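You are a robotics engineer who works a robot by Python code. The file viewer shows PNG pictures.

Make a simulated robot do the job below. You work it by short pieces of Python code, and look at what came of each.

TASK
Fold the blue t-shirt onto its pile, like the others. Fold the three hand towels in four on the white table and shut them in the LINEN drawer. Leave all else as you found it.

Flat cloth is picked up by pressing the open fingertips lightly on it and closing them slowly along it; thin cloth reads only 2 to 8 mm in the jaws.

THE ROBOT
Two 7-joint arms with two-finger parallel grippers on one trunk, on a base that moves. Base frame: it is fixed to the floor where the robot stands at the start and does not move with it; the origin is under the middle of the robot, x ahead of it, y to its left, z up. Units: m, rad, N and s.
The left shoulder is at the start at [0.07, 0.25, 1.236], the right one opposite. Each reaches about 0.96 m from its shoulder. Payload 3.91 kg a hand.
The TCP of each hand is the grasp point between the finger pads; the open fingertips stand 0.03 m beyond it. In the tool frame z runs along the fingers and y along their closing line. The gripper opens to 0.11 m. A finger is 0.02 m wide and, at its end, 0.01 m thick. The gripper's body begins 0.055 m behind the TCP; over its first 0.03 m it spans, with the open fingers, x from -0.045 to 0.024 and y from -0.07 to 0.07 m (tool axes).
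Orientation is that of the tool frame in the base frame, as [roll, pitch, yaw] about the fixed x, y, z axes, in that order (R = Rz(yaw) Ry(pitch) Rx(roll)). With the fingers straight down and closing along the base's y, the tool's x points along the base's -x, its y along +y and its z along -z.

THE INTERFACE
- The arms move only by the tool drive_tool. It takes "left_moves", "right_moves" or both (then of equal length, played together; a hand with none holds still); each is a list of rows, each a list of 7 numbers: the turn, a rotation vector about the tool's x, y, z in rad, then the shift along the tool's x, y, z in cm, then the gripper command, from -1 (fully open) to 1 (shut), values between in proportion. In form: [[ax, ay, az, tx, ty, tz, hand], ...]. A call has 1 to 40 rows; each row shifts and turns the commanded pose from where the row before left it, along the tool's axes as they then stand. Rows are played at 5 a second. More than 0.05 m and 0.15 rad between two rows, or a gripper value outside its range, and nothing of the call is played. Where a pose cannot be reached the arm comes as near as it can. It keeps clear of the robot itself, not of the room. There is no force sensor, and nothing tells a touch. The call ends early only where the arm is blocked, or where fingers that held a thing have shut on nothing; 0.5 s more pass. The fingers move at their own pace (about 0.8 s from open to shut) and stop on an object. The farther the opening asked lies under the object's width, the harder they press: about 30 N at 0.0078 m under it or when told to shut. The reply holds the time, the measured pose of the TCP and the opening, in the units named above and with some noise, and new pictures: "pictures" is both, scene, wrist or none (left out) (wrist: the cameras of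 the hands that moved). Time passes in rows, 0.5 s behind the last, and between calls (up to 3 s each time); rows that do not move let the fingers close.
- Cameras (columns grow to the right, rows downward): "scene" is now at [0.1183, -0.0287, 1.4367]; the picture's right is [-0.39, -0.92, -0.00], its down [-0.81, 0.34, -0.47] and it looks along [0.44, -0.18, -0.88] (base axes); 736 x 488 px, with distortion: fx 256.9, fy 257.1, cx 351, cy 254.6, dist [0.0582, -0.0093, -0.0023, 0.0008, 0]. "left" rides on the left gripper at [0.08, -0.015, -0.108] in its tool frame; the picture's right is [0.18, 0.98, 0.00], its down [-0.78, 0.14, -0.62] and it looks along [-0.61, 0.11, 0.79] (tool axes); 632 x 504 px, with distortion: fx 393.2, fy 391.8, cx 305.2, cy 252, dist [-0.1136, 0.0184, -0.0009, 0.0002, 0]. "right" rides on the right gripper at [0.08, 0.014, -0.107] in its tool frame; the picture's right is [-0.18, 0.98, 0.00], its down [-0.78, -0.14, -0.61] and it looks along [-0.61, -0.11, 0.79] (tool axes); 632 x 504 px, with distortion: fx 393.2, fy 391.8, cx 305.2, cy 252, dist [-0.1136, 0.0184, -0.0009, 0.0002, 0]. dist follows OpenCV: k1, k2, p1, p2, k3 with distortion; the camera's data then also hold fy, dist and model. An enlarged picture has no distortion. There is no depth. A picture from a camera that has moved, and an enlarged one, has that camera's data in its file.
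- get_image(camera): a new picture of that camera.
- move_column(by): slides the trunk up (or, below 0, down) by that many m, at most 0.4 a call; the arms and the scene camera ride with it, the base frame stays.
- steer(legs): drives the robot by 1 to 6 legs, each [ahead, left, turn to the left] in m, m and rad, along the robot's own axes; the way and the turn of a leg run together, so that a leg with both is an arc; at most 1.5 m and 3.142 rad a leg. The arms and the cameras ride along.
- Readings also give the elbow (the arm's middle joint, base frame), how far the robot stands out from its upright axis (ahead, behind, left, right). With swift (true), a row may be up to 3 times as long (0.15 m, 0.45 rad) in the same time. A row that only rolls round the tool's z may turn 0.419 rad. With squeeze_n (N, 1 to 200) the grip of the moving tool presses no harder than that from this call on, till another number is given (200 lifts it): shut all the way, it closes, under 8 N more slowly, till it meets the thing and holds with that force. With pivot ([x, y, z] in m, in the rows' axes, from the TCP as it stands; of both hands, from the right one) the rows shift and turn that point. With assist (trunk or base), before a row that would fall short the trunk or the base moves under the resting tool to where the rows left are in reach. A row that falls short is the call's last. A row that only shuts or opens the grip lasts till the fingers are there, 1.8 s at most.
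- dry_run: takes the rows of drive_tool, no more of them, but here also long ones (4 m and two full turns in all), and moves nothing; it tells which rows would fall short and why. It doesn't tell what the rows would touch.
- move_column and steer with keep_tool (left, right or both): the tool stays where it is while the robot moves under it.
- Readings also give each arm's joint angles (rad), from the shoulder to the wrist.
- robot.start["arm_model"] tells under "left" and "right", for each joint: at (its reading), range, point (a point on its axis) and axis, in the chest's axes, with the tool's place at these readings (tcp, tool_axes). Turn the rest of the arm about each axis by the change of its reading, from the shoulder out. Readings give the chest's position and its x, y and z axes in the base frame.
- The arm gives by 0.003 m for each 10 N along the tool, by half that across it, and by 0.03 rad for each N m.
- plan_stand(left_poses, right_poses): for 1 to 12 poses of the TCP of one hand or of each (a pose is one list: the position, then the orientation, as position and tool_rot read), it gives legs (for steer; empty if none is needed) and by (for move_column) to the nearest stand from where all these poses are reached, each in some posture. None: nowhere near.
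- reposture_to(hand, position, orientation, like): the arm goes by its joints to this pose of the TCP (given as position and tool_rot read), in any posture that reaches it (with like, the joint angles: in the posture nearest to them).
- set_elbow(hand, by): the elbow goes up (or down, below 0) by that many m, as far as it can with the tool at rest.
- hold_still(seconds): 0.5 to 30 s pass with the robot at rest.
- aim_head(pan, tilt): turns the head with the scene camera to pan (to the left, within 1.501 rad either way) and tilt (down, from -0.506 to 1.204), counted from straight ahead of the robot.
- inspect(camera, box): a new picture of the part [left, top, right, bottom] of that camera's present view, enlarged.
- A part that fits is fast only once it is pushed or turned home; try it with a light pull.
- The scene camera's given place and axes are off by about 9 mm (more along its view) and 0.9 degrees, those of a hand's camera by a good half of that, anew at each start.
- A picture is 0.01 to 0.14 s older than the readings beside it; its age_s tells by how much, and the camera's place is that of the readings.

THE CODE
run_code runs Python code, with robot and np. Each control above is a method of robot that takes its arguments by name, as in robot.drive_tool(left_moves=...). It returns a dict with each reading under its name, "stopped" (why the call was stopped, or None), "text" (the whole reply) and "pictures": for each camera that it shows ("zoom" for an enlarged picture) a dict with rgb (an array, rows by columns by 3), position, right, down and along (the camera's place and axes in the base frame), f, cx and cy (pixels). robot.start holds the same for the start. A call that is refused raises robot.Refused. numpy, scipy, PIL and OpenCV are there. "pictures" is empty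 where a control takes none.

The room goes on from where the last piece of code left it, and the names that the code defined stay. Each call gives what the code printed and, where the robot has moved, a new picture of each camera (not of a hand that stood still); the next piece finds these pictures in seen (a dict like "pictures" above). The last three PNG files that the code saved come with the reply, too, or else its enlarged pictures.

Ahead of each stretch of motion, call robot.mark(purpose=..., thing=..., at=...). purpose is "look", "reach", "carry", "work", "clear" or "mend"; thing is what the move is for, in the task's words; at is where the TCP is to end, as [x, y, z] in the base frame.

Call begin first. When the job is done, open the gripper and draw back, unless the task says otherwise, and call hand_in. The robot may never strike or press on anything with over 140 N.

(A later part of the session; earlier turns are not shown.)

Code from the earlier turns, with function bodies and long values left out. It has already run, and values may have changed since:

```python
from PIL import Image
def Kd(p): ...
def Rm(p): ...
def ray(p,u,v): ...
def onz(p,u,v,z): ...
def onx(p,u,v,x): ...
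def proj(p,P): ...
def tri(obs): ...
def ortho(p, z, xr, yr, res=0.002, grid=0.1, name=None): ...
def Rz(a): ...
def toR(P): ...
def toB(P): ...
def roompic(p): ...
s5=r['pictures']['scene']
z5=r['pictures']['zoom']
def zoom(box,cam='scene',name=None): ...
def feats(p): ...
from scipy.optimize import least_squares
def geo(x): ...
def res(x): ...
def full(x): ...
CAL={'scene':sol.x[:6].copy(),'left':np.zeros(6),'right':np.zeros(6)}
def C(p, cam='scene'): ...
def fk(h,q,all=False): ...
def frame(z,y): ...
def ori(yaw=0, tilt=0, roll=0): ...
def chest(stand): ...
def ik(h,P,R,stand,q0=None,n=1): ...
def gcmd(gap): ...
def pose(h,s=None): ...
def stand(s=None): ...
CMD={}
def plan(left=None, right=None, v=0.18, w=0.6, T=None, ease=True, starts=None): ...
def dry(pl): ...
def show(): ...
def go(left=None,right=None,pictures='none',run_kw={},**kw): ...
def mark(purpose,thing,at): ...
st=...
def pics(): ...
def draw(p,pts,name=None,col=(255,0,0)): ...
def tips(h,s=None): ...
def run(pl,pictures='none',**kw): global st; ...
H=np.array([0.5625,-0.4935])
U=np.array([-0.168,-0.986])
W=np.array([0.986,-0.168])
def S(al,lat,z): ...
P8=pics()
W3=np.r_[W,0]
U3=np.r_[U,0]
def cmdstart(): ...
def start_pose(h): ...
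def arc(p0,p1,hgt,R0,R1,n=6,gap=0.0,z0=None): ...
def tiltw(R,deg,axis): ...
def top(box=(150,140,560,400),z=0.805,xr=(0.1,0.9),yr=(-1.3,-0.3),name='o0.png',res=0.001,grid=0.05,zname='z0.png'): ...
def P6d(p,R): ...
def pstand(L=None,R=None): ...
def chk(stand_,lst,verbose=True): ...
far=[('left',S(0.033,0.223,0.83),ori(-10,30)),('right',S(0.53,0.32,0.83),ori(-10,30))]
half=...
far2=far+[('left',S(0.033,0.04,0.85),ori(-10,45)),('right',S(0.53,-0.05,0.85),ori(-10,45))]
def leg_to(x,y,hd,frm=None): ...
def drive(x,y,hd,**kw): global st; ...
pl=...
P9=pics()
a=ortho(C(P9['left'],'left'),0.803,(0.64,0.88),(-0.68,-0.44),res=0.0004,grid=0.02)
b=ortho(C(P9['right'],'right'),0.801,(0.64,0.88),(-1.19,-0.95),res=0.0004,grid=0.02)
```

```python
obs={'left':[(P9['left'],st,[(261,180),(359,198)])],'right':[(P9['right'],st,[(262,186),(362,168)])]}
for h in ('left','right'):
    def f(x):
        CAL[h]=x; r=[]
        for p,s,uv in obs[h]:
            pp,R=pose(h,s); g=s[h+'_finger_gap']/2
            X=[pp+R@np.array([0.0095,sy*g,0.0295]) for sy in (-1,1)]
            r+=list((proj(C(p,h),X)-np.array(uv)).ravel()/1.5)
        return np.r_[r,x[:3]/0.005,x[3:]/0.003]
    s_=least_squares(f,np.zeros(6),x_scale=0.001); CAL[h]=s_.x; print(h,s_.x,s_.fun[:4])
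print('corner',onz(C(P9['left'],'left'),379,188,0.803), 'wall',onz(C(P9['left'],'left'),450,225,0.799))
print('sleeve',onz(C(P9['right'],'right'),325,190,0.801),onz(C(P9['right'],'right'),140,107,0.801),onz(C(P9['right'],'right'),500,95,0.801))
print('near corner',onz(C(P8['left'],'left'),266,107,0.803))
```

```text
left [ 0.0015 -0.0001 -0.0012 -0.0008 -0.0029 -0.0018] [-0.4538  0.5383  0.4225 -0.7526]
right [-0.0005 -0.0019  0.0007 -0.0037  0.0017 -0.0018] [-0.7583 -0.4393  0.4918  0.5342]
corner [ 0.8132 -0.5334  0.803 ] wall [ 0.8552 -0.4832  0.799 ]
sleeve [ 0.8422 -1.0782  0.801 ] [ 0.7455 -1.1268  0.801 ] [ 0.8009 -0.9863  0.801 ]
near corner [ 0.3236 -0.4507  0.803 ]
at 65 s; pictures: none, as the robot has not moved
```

```python
gl=S(0.030,0.232,0.830); gr=S(0.52,0.328,0.8275)
go(left=[(gl+[0,0,0.012],ori(-10,30),0.04),(gl,None,0.04)],right=[(gr+[0,0,0.012],ori(-10,30),0.04),(gr,None,0.04)],v=0.07)
ez=[pose(h)[0][2]-CMD[h][0][2] for h in ('left','right')]
if min(ez)>0.002:
    mark('work','blue t-shirt',gl+0.014*U3)
    go(left=[(gl+0.014*U3,None,0.0),(None,None,0.0)],right=[(gr,None,0.0),(None,None,0.0)],T=[1.6,0.4],ease=False)
```

```text
left rows 6 at [ 0.7866 -0.5629  0.8342] err mm [ 0.4 -0.9  4.2] rot 0.01 gap 0.0396
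right rows 6 at [ 0.7983 -1.0621  0.8294] err mm [-0.2 -0.7  1.9] rot 0.007 gap 0.0384
at 67 s; pictures: scene, right, left
```

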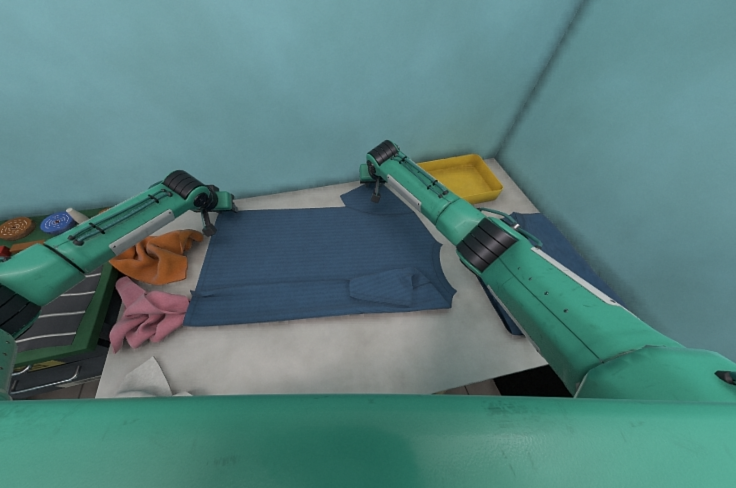

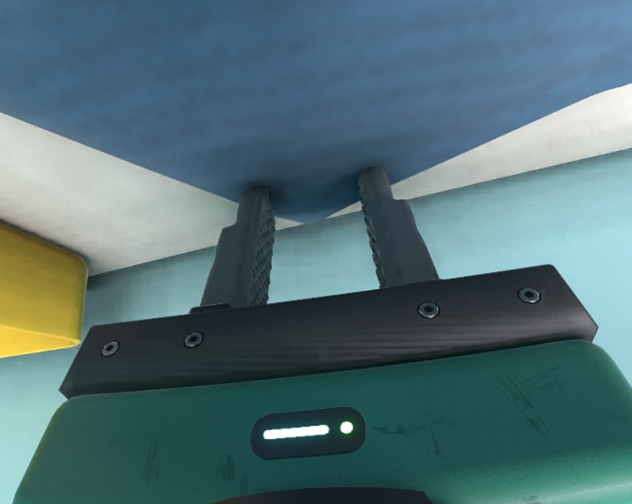

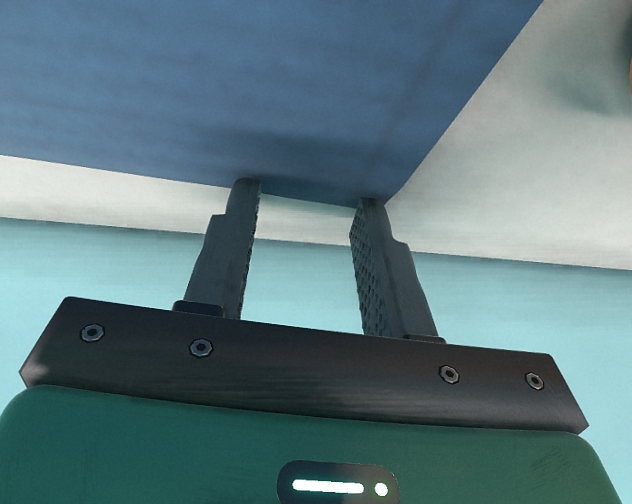

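```python
mark('work','blue t-shirt',gl+0.014*U3)
gr2=gr-[0,0,0.0025]
go(left=[(gl,None,0.04),(gl+0.014*U3,None,0.0),(None,None,0.0)],right=[(gr2,None,0.04),(gr2+0.001*U3,None,0.0),(None,None,0.0)],T=[0.2,1.6,0.4],ease=False,starts=cmdstart())
```

```text
left rows 11 at [ 0.7847 -0.5757  0.8342] err mm [0.9 0.2 4.2] rot 0.014 gap 0.0021
right rows 11 at [ 0.7985 -1.0621  0.8292] err mm [0.1 0.2 4.2] rot 0.011 gap 0.0032
at 70 s; pictures: scene, right, left
```

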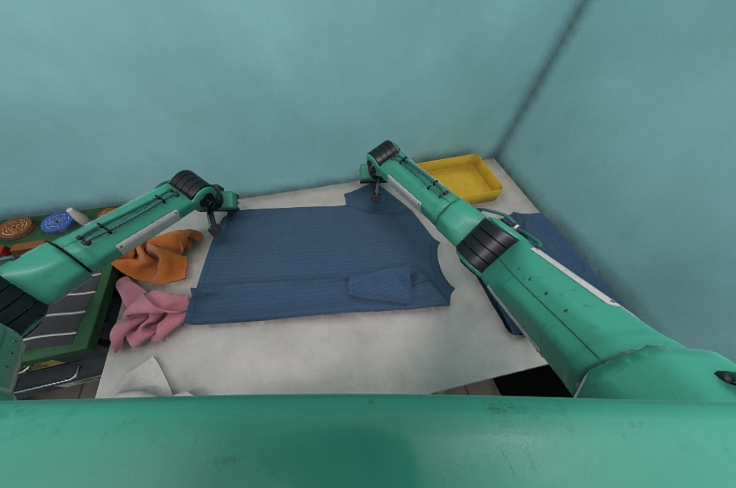

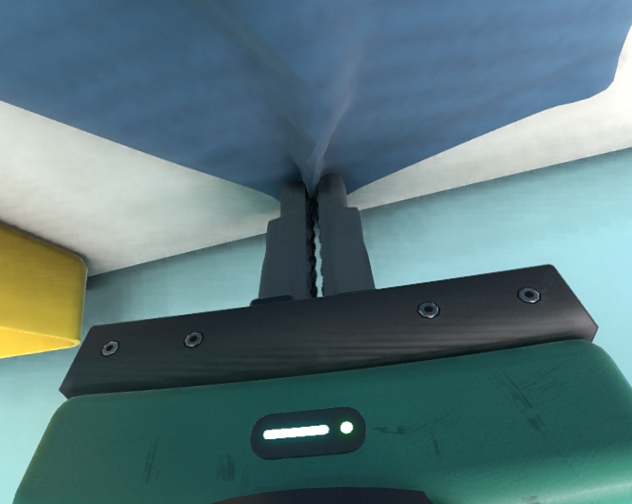

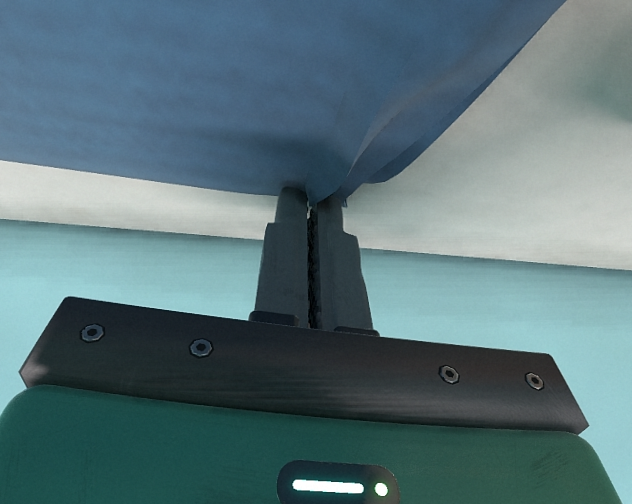

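```python
eL=S(0.046,0.052-0.02,0.843); eR=S(0.522,-0.053-0.02,0.85)
kL=arc(pose('left')[0],eL,0.078,ori(-10,30),ori(-10,42)); kR=arc(pose('right')[0],eR,0.15,ori(-10,30),ori(-10,42))
mark('work','blue t-shirt',eL)
dry(plan(left=kL,right=kR,v=0.12))
go(left=kL[:2],right=kR[:2],v=0.12)
```

```text
25 rows: every row is in reach
left rows 10 at [ 0.7287 -0.5675  0.9041] err mm [ 0.2 -0.8 -0.1] rot 0.004 gap 0.0021
right rows 10 at [ 0.6856 -1.0432  0.9646] err mm [-0.8  0.2 -0.4] rot 0.005 gap 0.0032
at 73 s; pictures: scene, right, left
```

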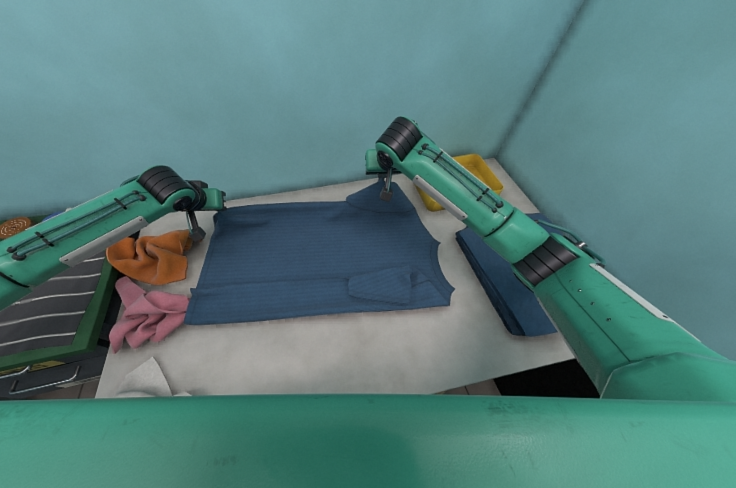

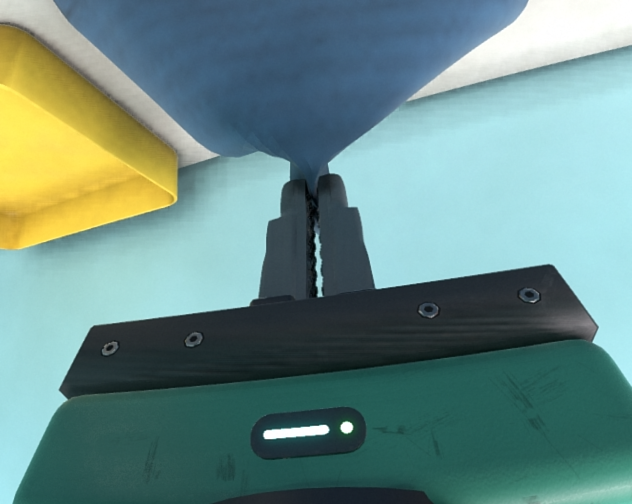

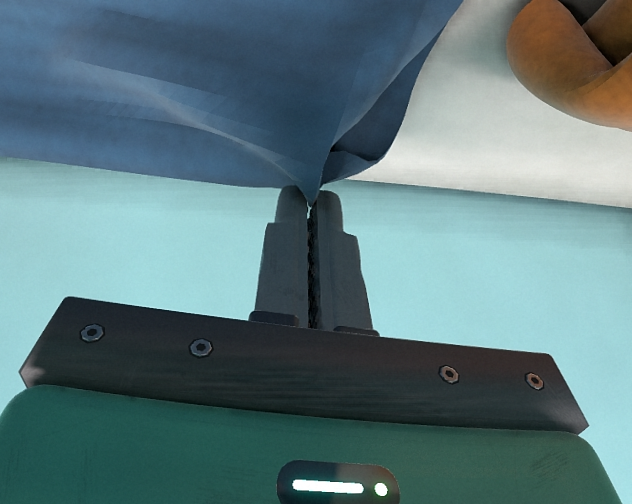

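```python
for i,k in enumerate(kL):
    if i>=2: k[0][:]=k[0]-U3*0.012*(i-1)/4
go(left=kL[2:],right=kR[2:],v=0.12)
zB=top(box=(130,150,540,400))
```

```text
left rows 17 at [ 0.5883 -0.5328  0.8433] err mm [-0.1 -0.4  0.3] rot 0.006 gap 0.0021
right rows 17 at [ 0.4029 -0.9956  0.8504] err mm [0.1 0.3 0.4] rot 0.006 gap 0.0032
at 77 s; pictures: scene, right, left, z0.png, o0.png
```

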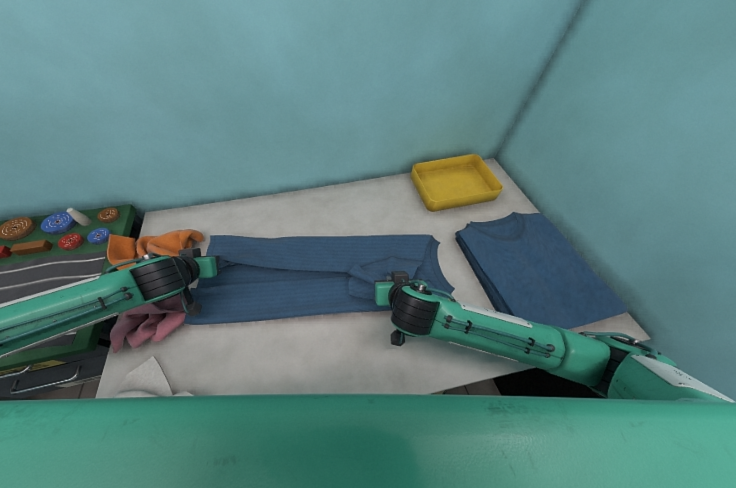

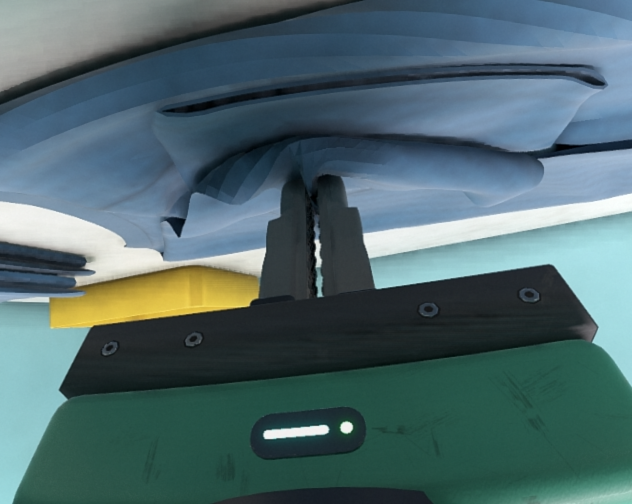

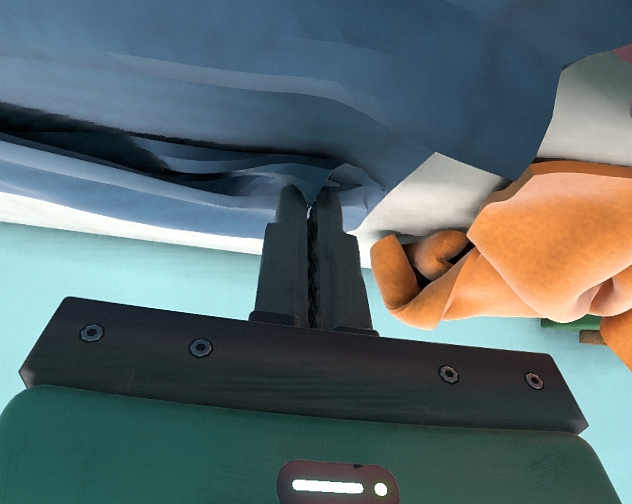

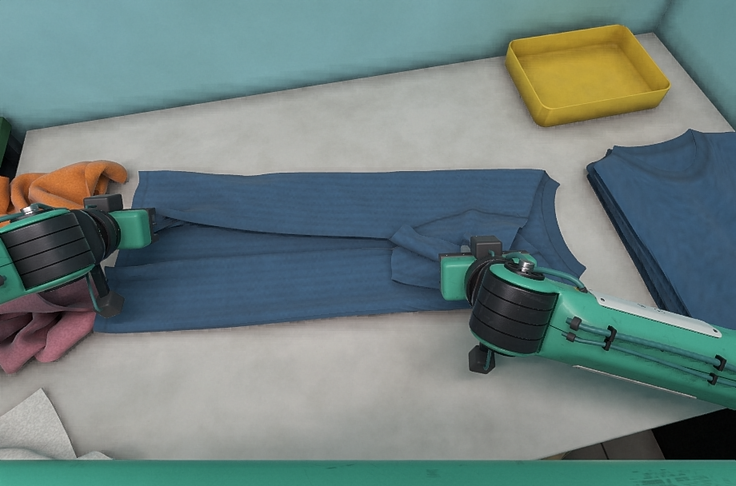

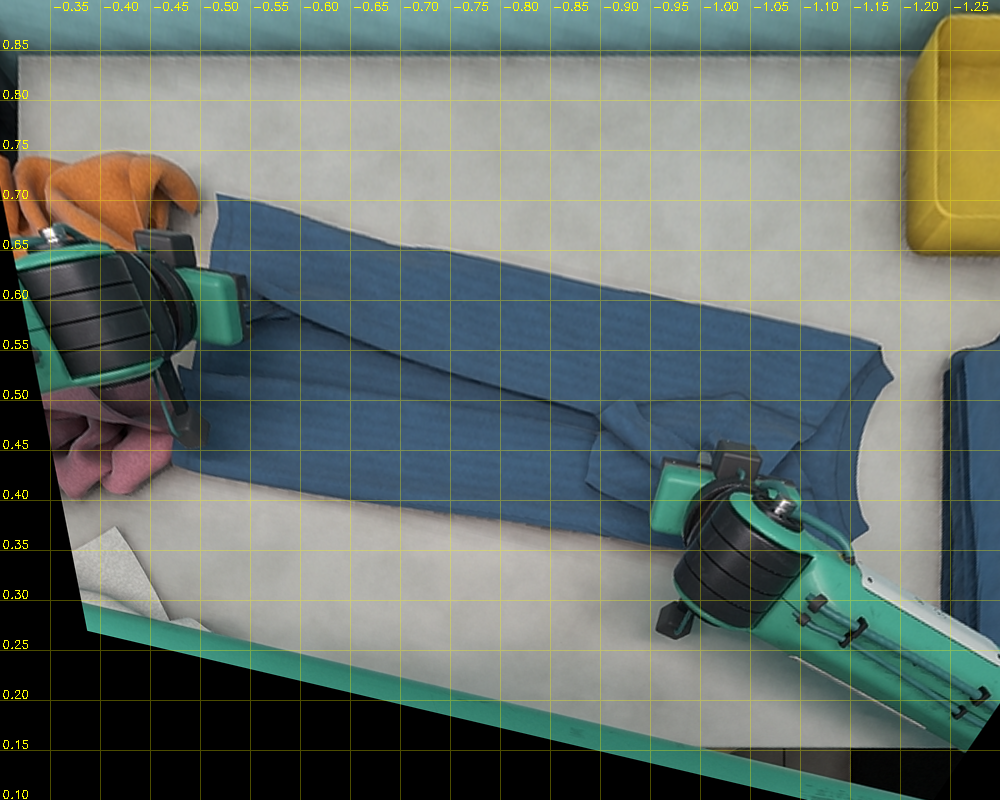

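```python
mark('mend','blue t-shirt',S(0.522,-0.02,0.846))
pl=plan(right=[(S(0.522,-0.01,0.92),ori(-10,38),0),(S(0.522,0.09,0.97),ori(-10,32),0),(S(0.522,0.19,0.95),ori(-10,30),0),(S(0.522,0.13,0.94),ori(-10,32),0),(S(0.522,0.04,0.90),ori(-10,38),0),(S(0.522,-0.018,0.847),ori(-10,42),0)],v=0.13)
dry(pl); run(pl)
zB=top(box=(130,150,540,400))
```

```text
24 rows: every row is in reach
right rows 24 at [ 0.4575 -1.0045  0.8473] err mm [0.4 0.6 0.3] rot 0.007 gap 0.0032
at 83 s; pictures: scene, right, z0.png, o0.png
```

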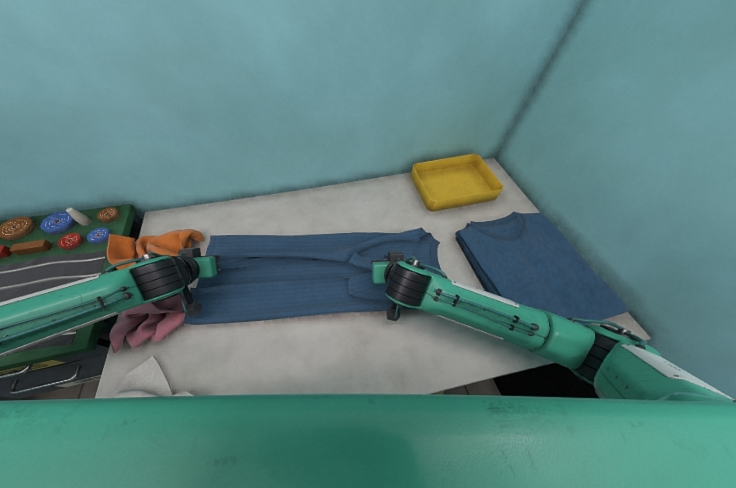

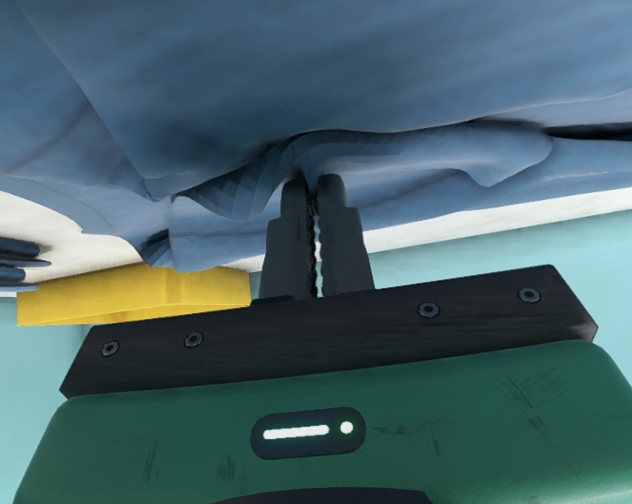

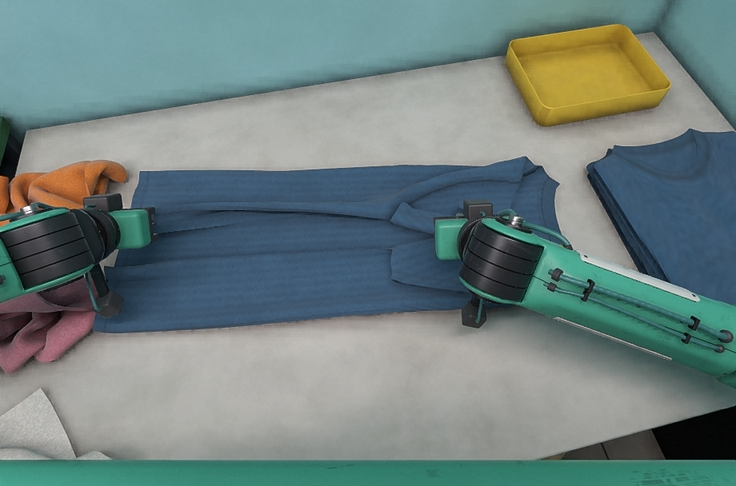

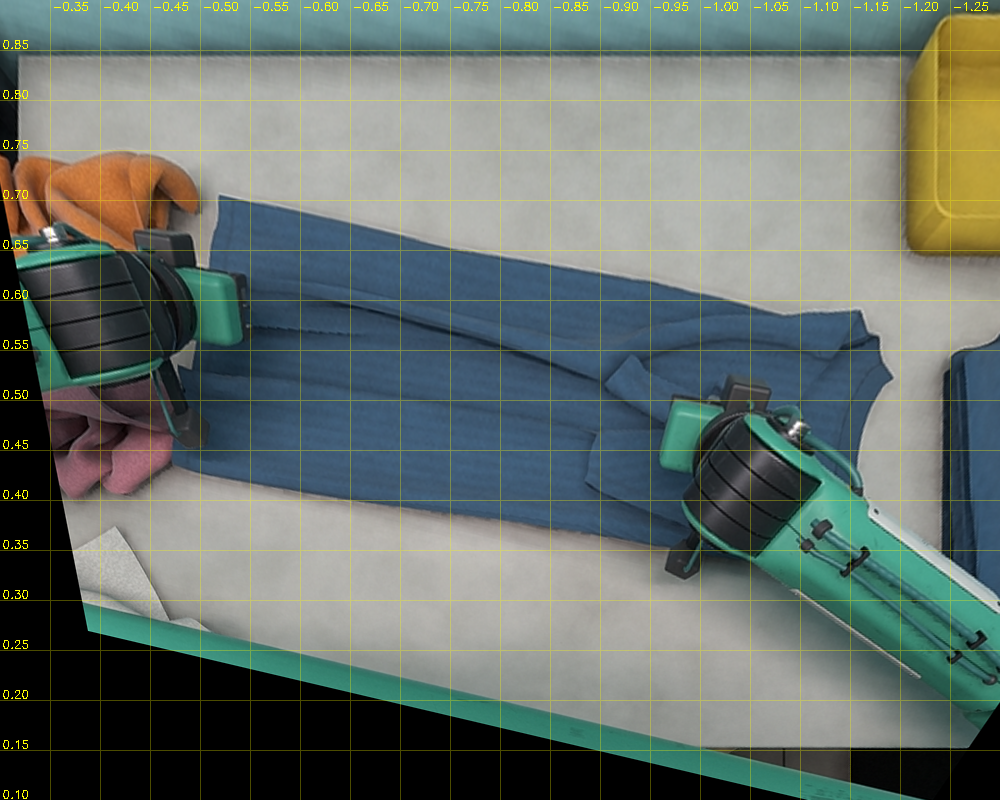

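```python
mark('clear','blue t-shirt',S(0.40,0.10,0.96))
pL,pR=pose('left')[0],pose('right')[0]
pl=plan(left=[(pL-0.004*W3,None,0.035),(pL-0.02*W3+[0,0,0.04],None,0.035),(S(0.15,0.07,0.94),ori(-10,30),0.035),(S(0.33,0.10,0.95),ori(-10,25),0.035)],
   right=[(pR-0.004*W3,None,0.035),(pR-0.02*W3+[0,0,0.04],None,0.035),(S(0.60,-0.10,0.93),ori(-10,30),0.035),(S(0.66,-0.15,0.92),ori(-10,25),0.035)],T=[0.6,0.5,0.8,1.0])
dry(pl); run(pl)
zB=top(box=(330,190,500,330),xr=(0.25,0.7),yr=(-1.3,-0.8),res=0.0006,grid=0.025)
```

```text
15 rows: right hand would fall short: row 12, 13, 14 (row 12: joint 4 at its end (1 is at the shoulder); short by 0.018 m and 0.017 rad; the last pose is in reach with the trunk moved by 0.05 m; with assist the robot looks for a place from which the rows are in reach)
NOTE None ['right hand out of reach, approached as far as the arm can: row 12 (row 12: joint 4 at its end (1 is at the shoulder); short by 0.018 m and 0.017 rad)']
left rows 15 at [ 0.6052 -0.7429  0.9449] err mm [-0.4 92.8 -5.1] rot 0.039 gap 0.034
right rows 15 at [ 0.3442 -1.0851  0.9268] err mm [40.5 33.9  6.8] rot 0.06 gap 0.0345
at 87 s; pictures: scene, right, left, z0.png, o0.png
```

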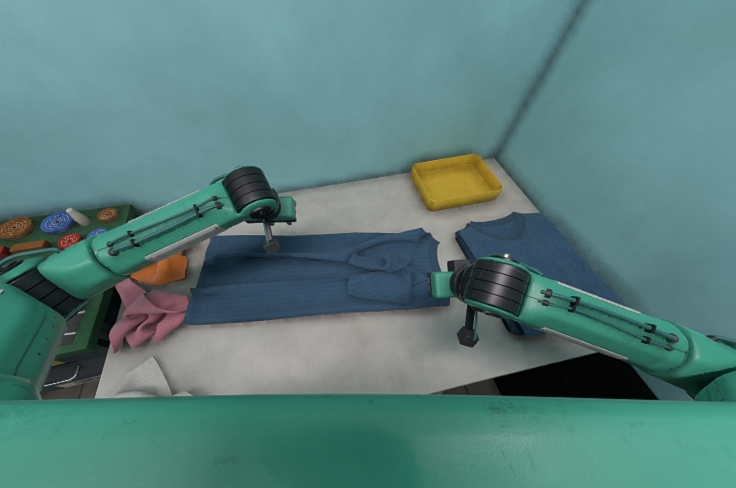

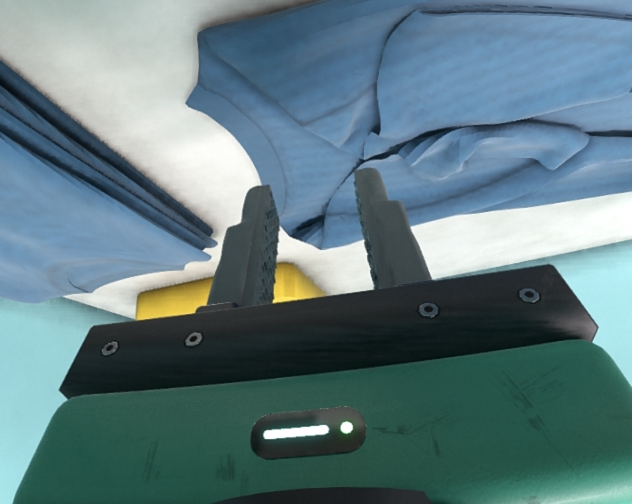

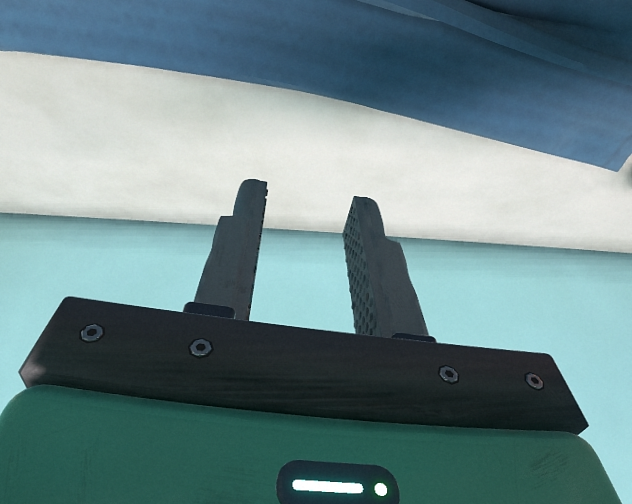

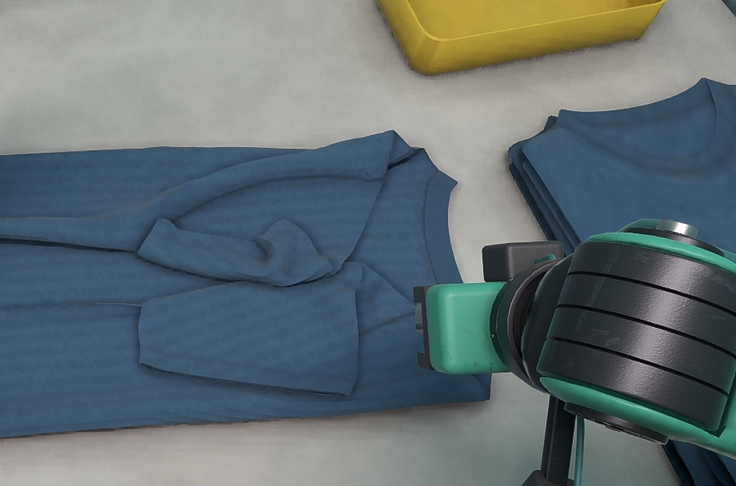

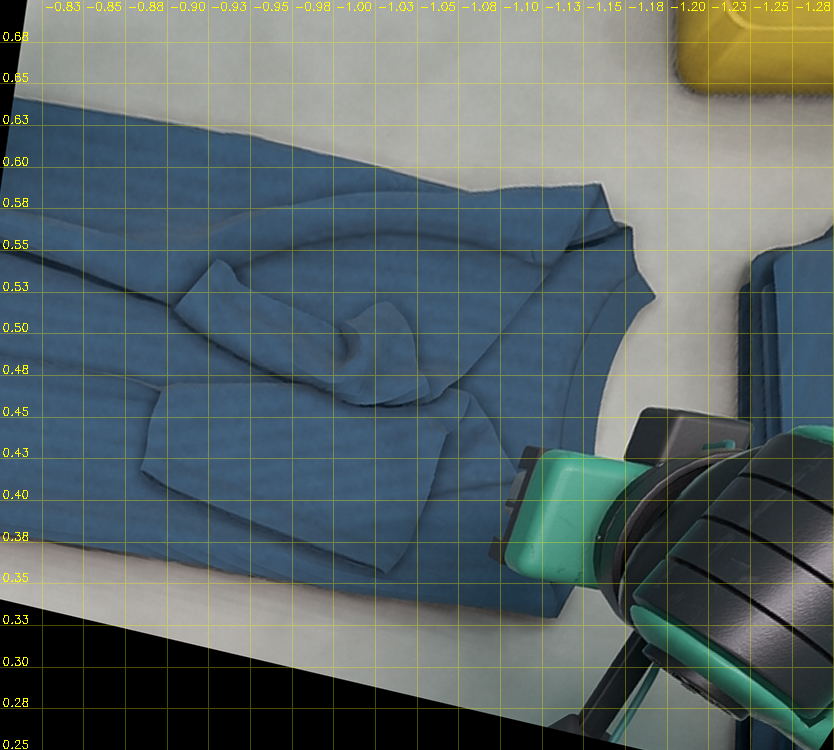

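```python
def safe(left=None,right=None,pictures='none',run_kw={},**kw):
    pl=plan(left,right,**kw); t=dry(pl)
    if 'every row is in reach' not in t: raise RuntimeError('not in reach')
    return run(pl,pictures,**run_kw)
CMD.clear(); show()
RLs=ori(-10,22,2); RRs=ori(-10,18,4)
def tcp_for(contact,R):
    # TCP such that the lowest tip edge centre is at contact
    s=1 if R[2,0]<0 else -1
    k=min(1,abs(R[2,0])/0.1)
    return np.array(contact,float)-0.03*R[:,2]-s*k*0.01*R[:,0]
cL=np.array([0.537,-1.153,0.803]); cR=np.array([0.35,-1.132,0.801])
aL=tcp_for(cL,RLs)+[0,0,0.035]; aR=tcp_for(cR,RRs)+[0,0,0.035]
pl=plan(left=[(S(0.5,0.095,0.92),RLs,0.032),(aL,RLs,0.032)],right=[((0.345,-1.11,0.895),RRs,0.032),(aR,RRs,0.032)])
dry(pl)
A=stand(); Bst=(0.0,-0.535,A[2],A[3]); dB=np.array([Bst[0]-A[0],Bst[1]-A[1],0])
for h_ in (0.2,0.25):
    m1=[('left',S(0.48,0.089+0.02,0.83+h_),ori(-10,22,-10)),('right',S(0.49,-0.10+0.02,0.83+h_),ori(-10,18,-10))]
    print(h_); chk(A,m1)
chk(Bst,[('left',S(0.04,0.089,0.85),ori(-10,20,-25)),('right',S(0.04,-0.10,0.85),ori(-10,15,-25)),('right',S(0.02,0.10,0.835),ori(-10,20,0)),('left',S(0.02,-0.10,0.835),ori(-10,15,0))])
```

```text
left [ 0.6052 -0.7429  0.9449] z [ 0.45 -0.07 -0.89] y [0.17 0.98 0.  ] gap 0.034 q [0.874, 0.719, -1.07, 2.042, 0.668, -1.602, 1.14] elb [ 0.43 -0.38  1.04]
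right [ 0.3442 -1.0851  0.9268] z [ 0.47 -0.08 -0.88] y [ 0.17  0.98 -0.  ] gap 0.0345 q [0.468, 0.925, -0.958, 2.515, 0.459, -1.642, 1.173] elb [ 0.07 -1.38  1.02]
stand [ 0.003 -0.787 -0.231  1.237] t 86.6 out [0.6, 0.29, 0.58, 0.64]
15 rows: every row is in reach
0.2
   left [ 0.59 -0.99  1.03] q [ 1.13  0.17 -1.11  1.65  0.8  -1.67  1.24] 0.0 0.0 elb [ 0.49 -0.59  1.08]
   right [ 0.4  -0.96  1.03] q [ 1.25  0.46 -1.36  2.27  1.08 -2.01  1.63] 0.0 0.0 elb [ 0.32 -1.28  1.13]
0.25
   left [ 0.59 -0.99  1.08] q [ 1.17  0.14 -1.04  1.65  0.83 -1.77  1.22] 0.0 0.0 elb [ 0.5  -0.61  1.09]
   right [ 0.4  -0.96  1.08] q [ 1.39  0.45 -1.34  2.28  1.25 -2.01  1.68] 0.0 0.0 elb [ 0.33 -1.28  1.18]
   left [ 0.64 -0.55  0.85] q [ 0.65  0.57 -0.84  1.67  0.91 -1.17  0.73] 0.0 0.0 elb [ 0.38 -0.16  0.97]
   right [ 0.46 -0.52  0.85] q [ 1.01 -0.15 -1.61  1.48  0.76 -2.01  1.59] 0.0 0.0 elb [ 0.35 -0.79  1.03]
   right [ 0.66 -0.53  0.84] q [ 0.94 -0.16 -1.21  1.07  0.51 -1.44  1.05] 0.0 0.0 elb [ 0.34 -0.79  1.01]
   left [ 0.46 -0.5   0.84] q [ 0.52  0.64 -1.06  2.14  0.53 -1.69  1.21] 0.0 0.0 elb [ 0.35 -0.13  0.96]
at 87 s; pictures: scene
```

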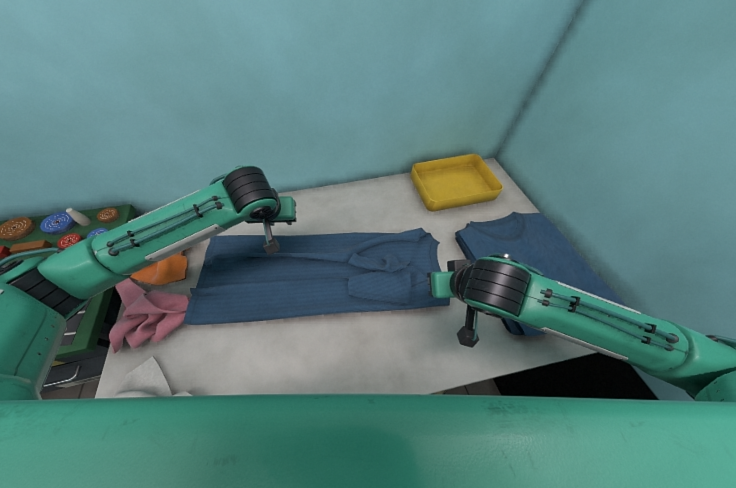

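```python
mark('reach','blue t-shirt',aL)
run(pl); show()
P10=pics()
def wr(P,h,c,z,half=0.1,res=0.0004): return ortho(C(P[h],h),z,(c[0]-half,c[0]+half),(c[1]-half,c[1]+half),res=res,grid=0.02)
Image.fromarray(np.hstack([wr(P10,'left',cL,0.803),wr(P10,'right',cR,0.801)])).save('o0.png')
```

```text
left rows 15 at [ 0.534  -1.1538  0.8715] err mm [-0.9 -0.1  2. ] rot 0.007 gap 0.0311
right rows 15 at [ 0.3492 -1.134   0.8677] err mm [-0.7  0.1  0.1] rot 0.006 gap 0.0315
left [ 0.534  -1.1538  0.8715] z [ 0.37 -0.03 -0.93] y [0.17 0.99 0.03] gap 0.0311 q [0.997, -0.328, -1.288, 1.004, 0.485, -1.55, 1.279] elb [ 0.4  -0.78  1.04]
right [ 0.3492 -1.134   0.8677] z [ 0.32  0.02 -0.95] y [0.16 0.99 0.07] gap 0.0315 q [0.394, 1.049, -0.892, 2.335, 0.696, -1.389, 1.031] elb [ 0.03 -1.4   1.05]
stand [ 0.003 -0.787 -0.231  1.238] t 90.6 out [0.62, 0.29, 0.32, 0.67]
at 91 s; pictures: scene, right, left, o0.png
```

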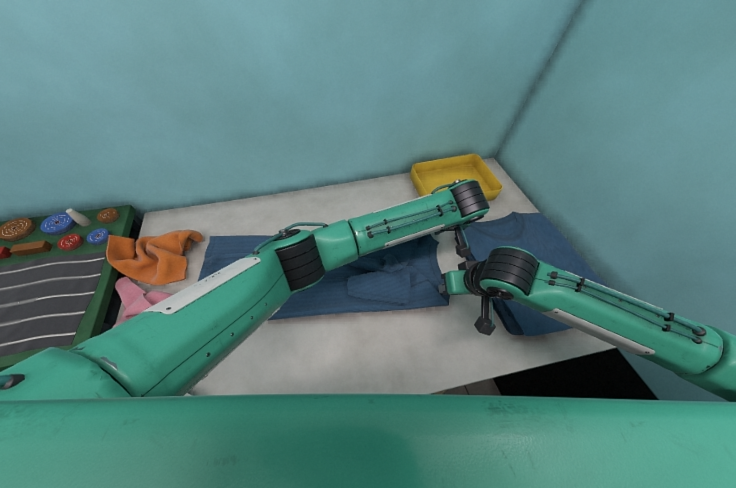

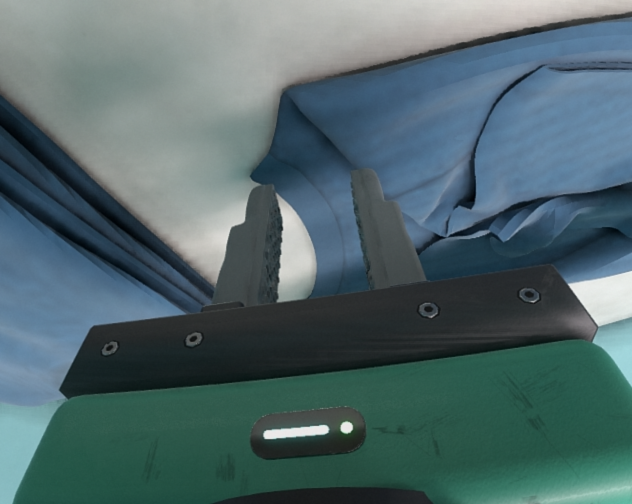

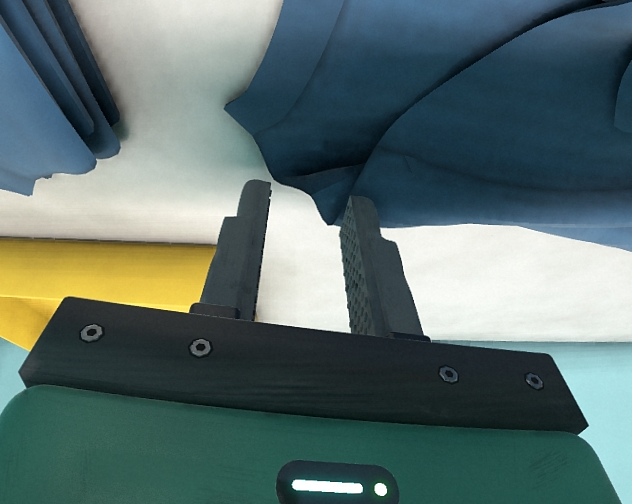

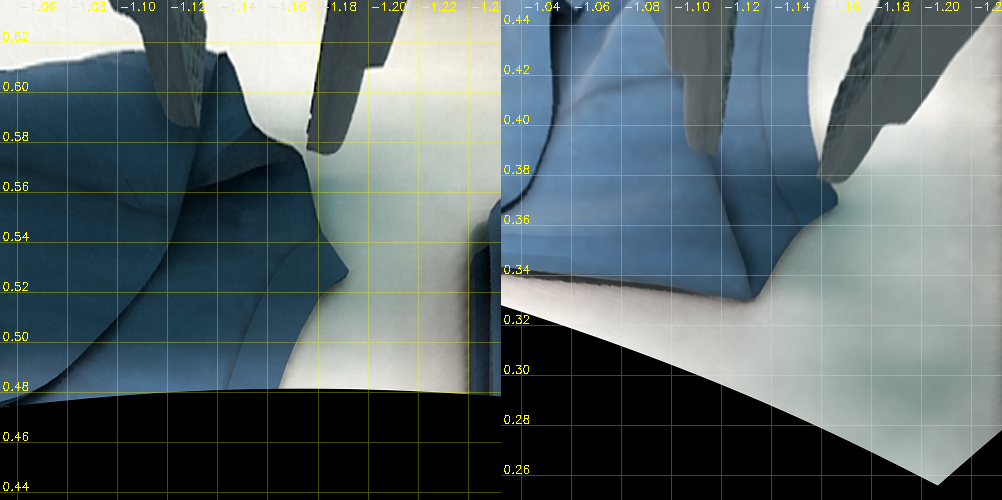

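```python
def pinch(L=None,R=None,press=0.0045,gap=0.032,thing='blue t-shirt',tclose=1.4,minerr=0.0022):
    # L,R = (contact point, orientation, shift while closing)
    K={h:k for h,k in (('left',L),('right',R)) if k}
    g={h:tcp_for(k[0],k[1])-[0,0,press] for h,k in K.items()}
    mark('reach',thing,list(g.values())[0])
    safe(**{h:[(g[h]+[0,0,0.014],K[h][1],gap),(g[h],None,gap)] for h in K},v=0.08)
    ex={h:float(np.clip(press-(pose(h)[0][2]-g[h][2]),-0.006,0.004)) for h in K}
    print('extra',ex)
    if min(pose(h)[0][2]-g[h][2] for h in K)<0.001: print('NO CONTACT'); return False
    mark('work',thing,list(g.values())[0])
    go(**{h:[(g[h]-[0,0,ex[h]],None,gap),(g[h]-[0,0,ex[h]]+K[h][2]+0.0005*K[h][1][:,1],None,0.0),(None,None,0.0)] for h in K},T=[0.2,tclose,0.4],ease=False,starts=cmdstart())
    return True
cL=np.array([0.543,-1.151,0.803]); cR=np.array([0.354,-1.121,0.803])
pinch((cL,RLs,0.002*U3),(cR,RRs,0.002*U3))
```

```text
5 rows: every row is in reach
left rows 5 at [ 0.5393 -1.1525  0.834 ] err mm [-1.6 -0.8  4. ] rot 0.006 gap 0.0311
right rows 5 at [ 0.3535 -1.1228  0.832 ] err mm [-0.4  0.4  1.9] rot 0.007 gap 0.0313
extra {'left': 0.0005446371105868831, 'right': 0.0025523636563913833}
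left rows 10 at [ 0.5391 -1.1535  0.8336] err mm [-1.5 -0.3  4.1] rot 0.004 gap 0.0016
right rows 10 at [ 0.3538 -1.1226  0.8321] err mm [0.1 2.  4.6] rot 0.01 gap 0.0055
at 100 s; pictures: scene, right, left
```

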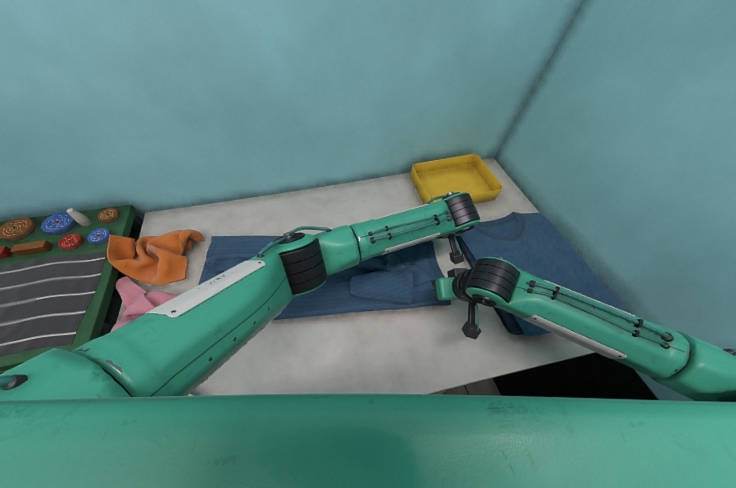

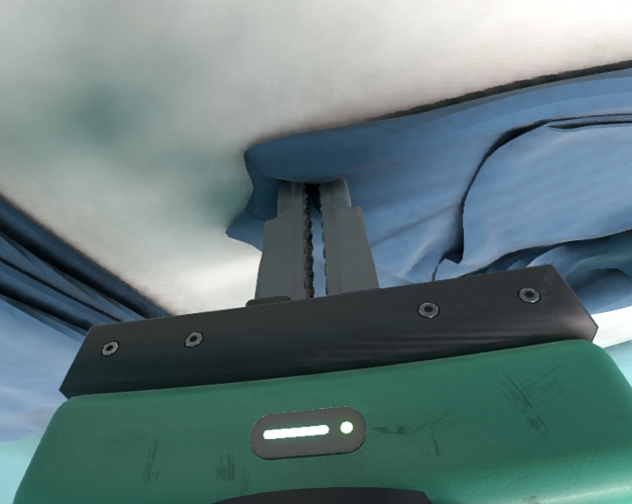

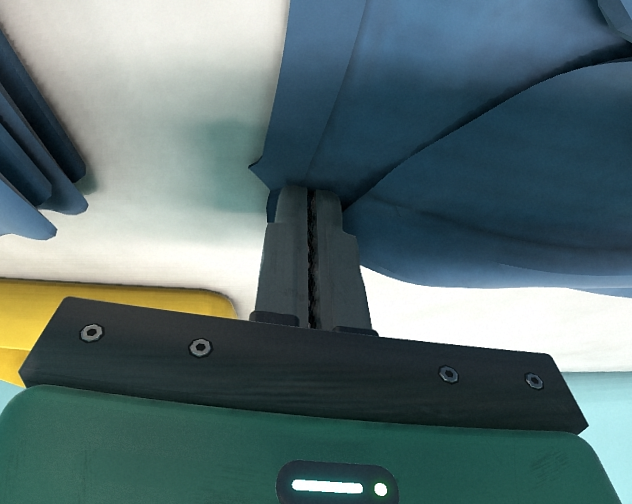

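```python
pL0,pR0=pose('left')[0].copy(),pose('right')[0].copy()
def sc(p): d=np.array(p[:2])-H; return np.array([d@U,d@W])
print(sc(pL0),sc(pR0))
mark('work','blue t-shirt',pL0-0.18*U3+[0,0,0.22])
safe(left=[(pL0-0.02*U3+[0,0,0.07],ori(-10,22,0),0)],right=[(pR0-0.02*U3+[0,0,0.07],ori(-10,18,0),0)],v=0.1)
```

```text
[0.6547 0.0878] [ 0.6554 -0.1001]
7 rows: every row is in reach
left rows 7 at [ 0.5415 -1.1349  0.9058] err mm [-1.  -1.2  2.2] rot 0.009 gap 0.0016
right rows 7 at [ 0.3574 -1.1028  0.902 ] err mm [ 0.3  0.1 -0.1] rot 0.009 gap 0.0018
at 102 s; pictures: scene, right, left
```

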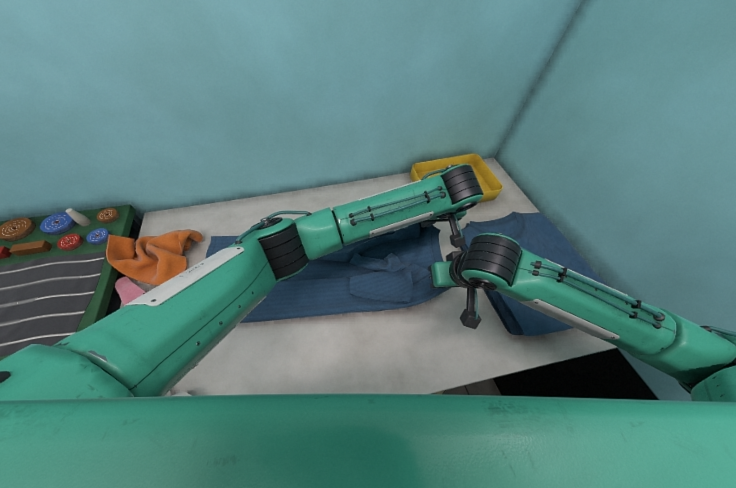

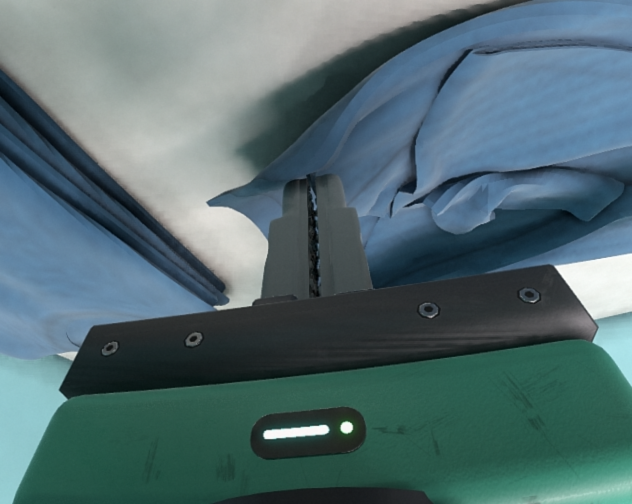

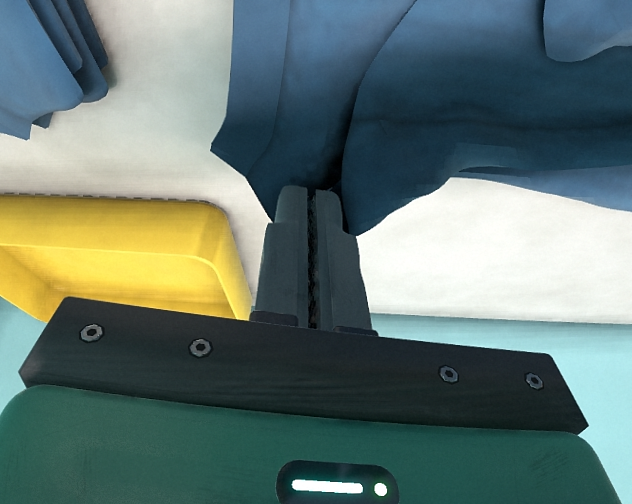

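```python
mark('work','blue t-shirt',S(0.03,0.088,0.85))
safe(left=[(S(0.575,0.095,1.0),ori(-10,24,-3),0),(S(0.47,0.108,1.065),ori(-10,26,-6),0)],right=[(S(0.575,-0.093,0.998),ori(-10,20,-3),0),(S(0.47,-0.08,1.063),ori(-10,22,-6),0)],v=0.13)
ok=min(st['left_finger_gap'],st['right_finger_gap'])>0.001
zoom([200,100,560,380],name='z0.png');
```

```text
12 rows: every row is in reach
left rows 12 at [ 0.5894 -0.9752  1.0673] err mm [-0.6 -0.2  2.3] rot 0.009 gap 0.0016
right rows 12 at [ 0.4048 -0.9425  1.063 ] err mm [0.1 1.  0. ] rot 0.004 gap 0.0018
at 105 s; pictures: scene, right, left, z0.png
```

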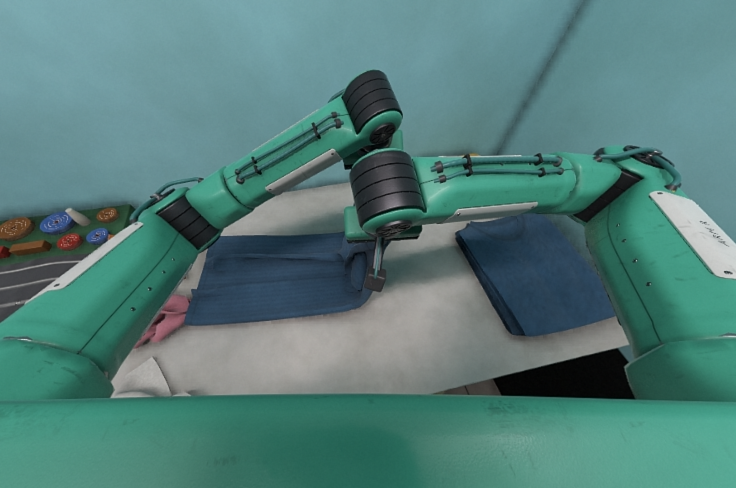

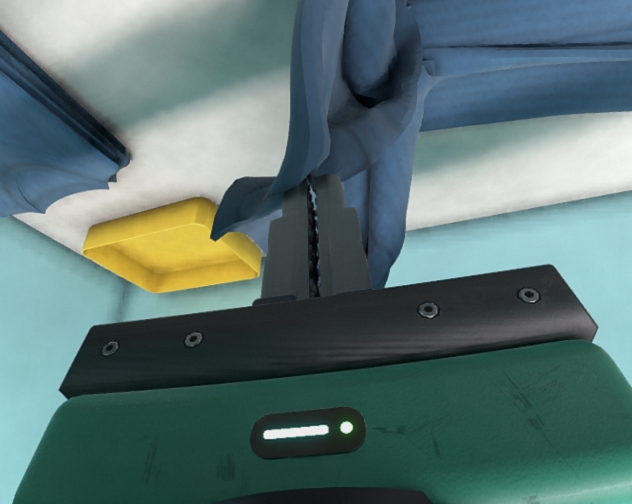

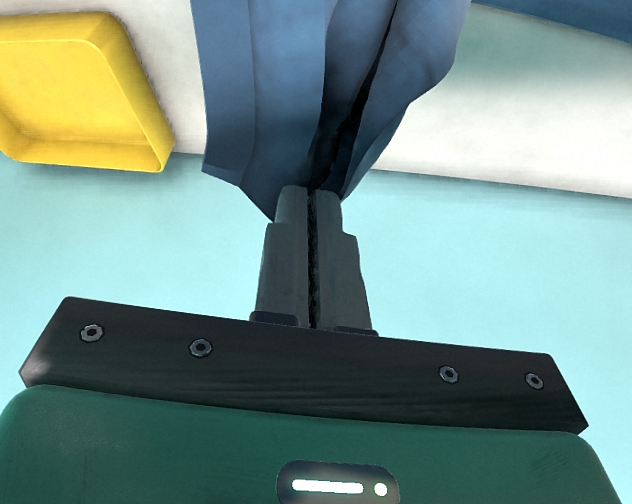

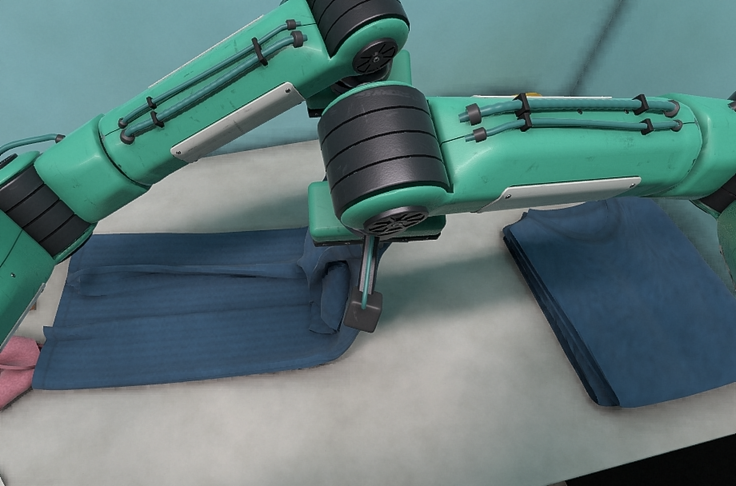

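```python
drive(0.0,-0.54,stand()[2]); show()
print(sc(pose('left')[0]),sc(pose('right')[0]))
RLe=ori(-10,20,-28); RRe=ori(-10,15,-22)
def tcp_tip(tip,R): return np.array(tip)-0.03*R[:,2]
eL=tcp_tip(S(0.040,0.098,0.828),RLe); eR=tcp_tip(S(0.040,-0.092,0.826),RRe)
kL=[(tcp_tip(S(0.13,0.09,0.985),ori(-10,22,-15)),ori(-10,22,-15),0),(tcp_tip(S(0.06,0.098,0.895),RLe),RLe,0),(eL,RLe,0)]
kR=[(tcp_tip(S(0.13,-0.10,0.983),ori(-10,18,-12)),ori(-10,18,-12),0),(tcp_tip(S(0.06,-0.092,0.893),RRe),RRe,0),(eR,RRe,0)]
dry(plan(left=kL,right=kR,v=0.12))
zB=top(box=(200,140,560,400),xr=(0.25,0.85),yr=(-1.1,-0.3))
```

```text
stopped None stand [ 0.005 -0.546 -0.228  1.237]
left [ 0.5865 -0.7315  1.0665] z [ 0.41 -0.18 -0.89] y [ 0.22  0.97 -0.09] gap 0.0016 q [1.147, 0.154, -1.065, 1.723, 0.73, -1.813, 1.239] elb [ 0.49 -0.36  1.08]
right [ 0.4017 -0.6985  1.0621] z [ 0.35 -0.17 -0.92] y [ 0.21  0.97 -0.09] gap 0.0018 q [1.351, 0.41, -1.365, 2.314, 1.119, -1.974, 1.723] elb [ 0.34 -1.02  1.16]
stand [ 0.005 -0.546 -0.228  1.237] t 108.2 out [0.63, 0.29, 0.36, 0.47]
[0.2306 0.0637] [ 0.2292 -0.1241]
16 rows: every row is in reach
at 108 s; pictures: scene, right, left, z0.png, o0.png
```

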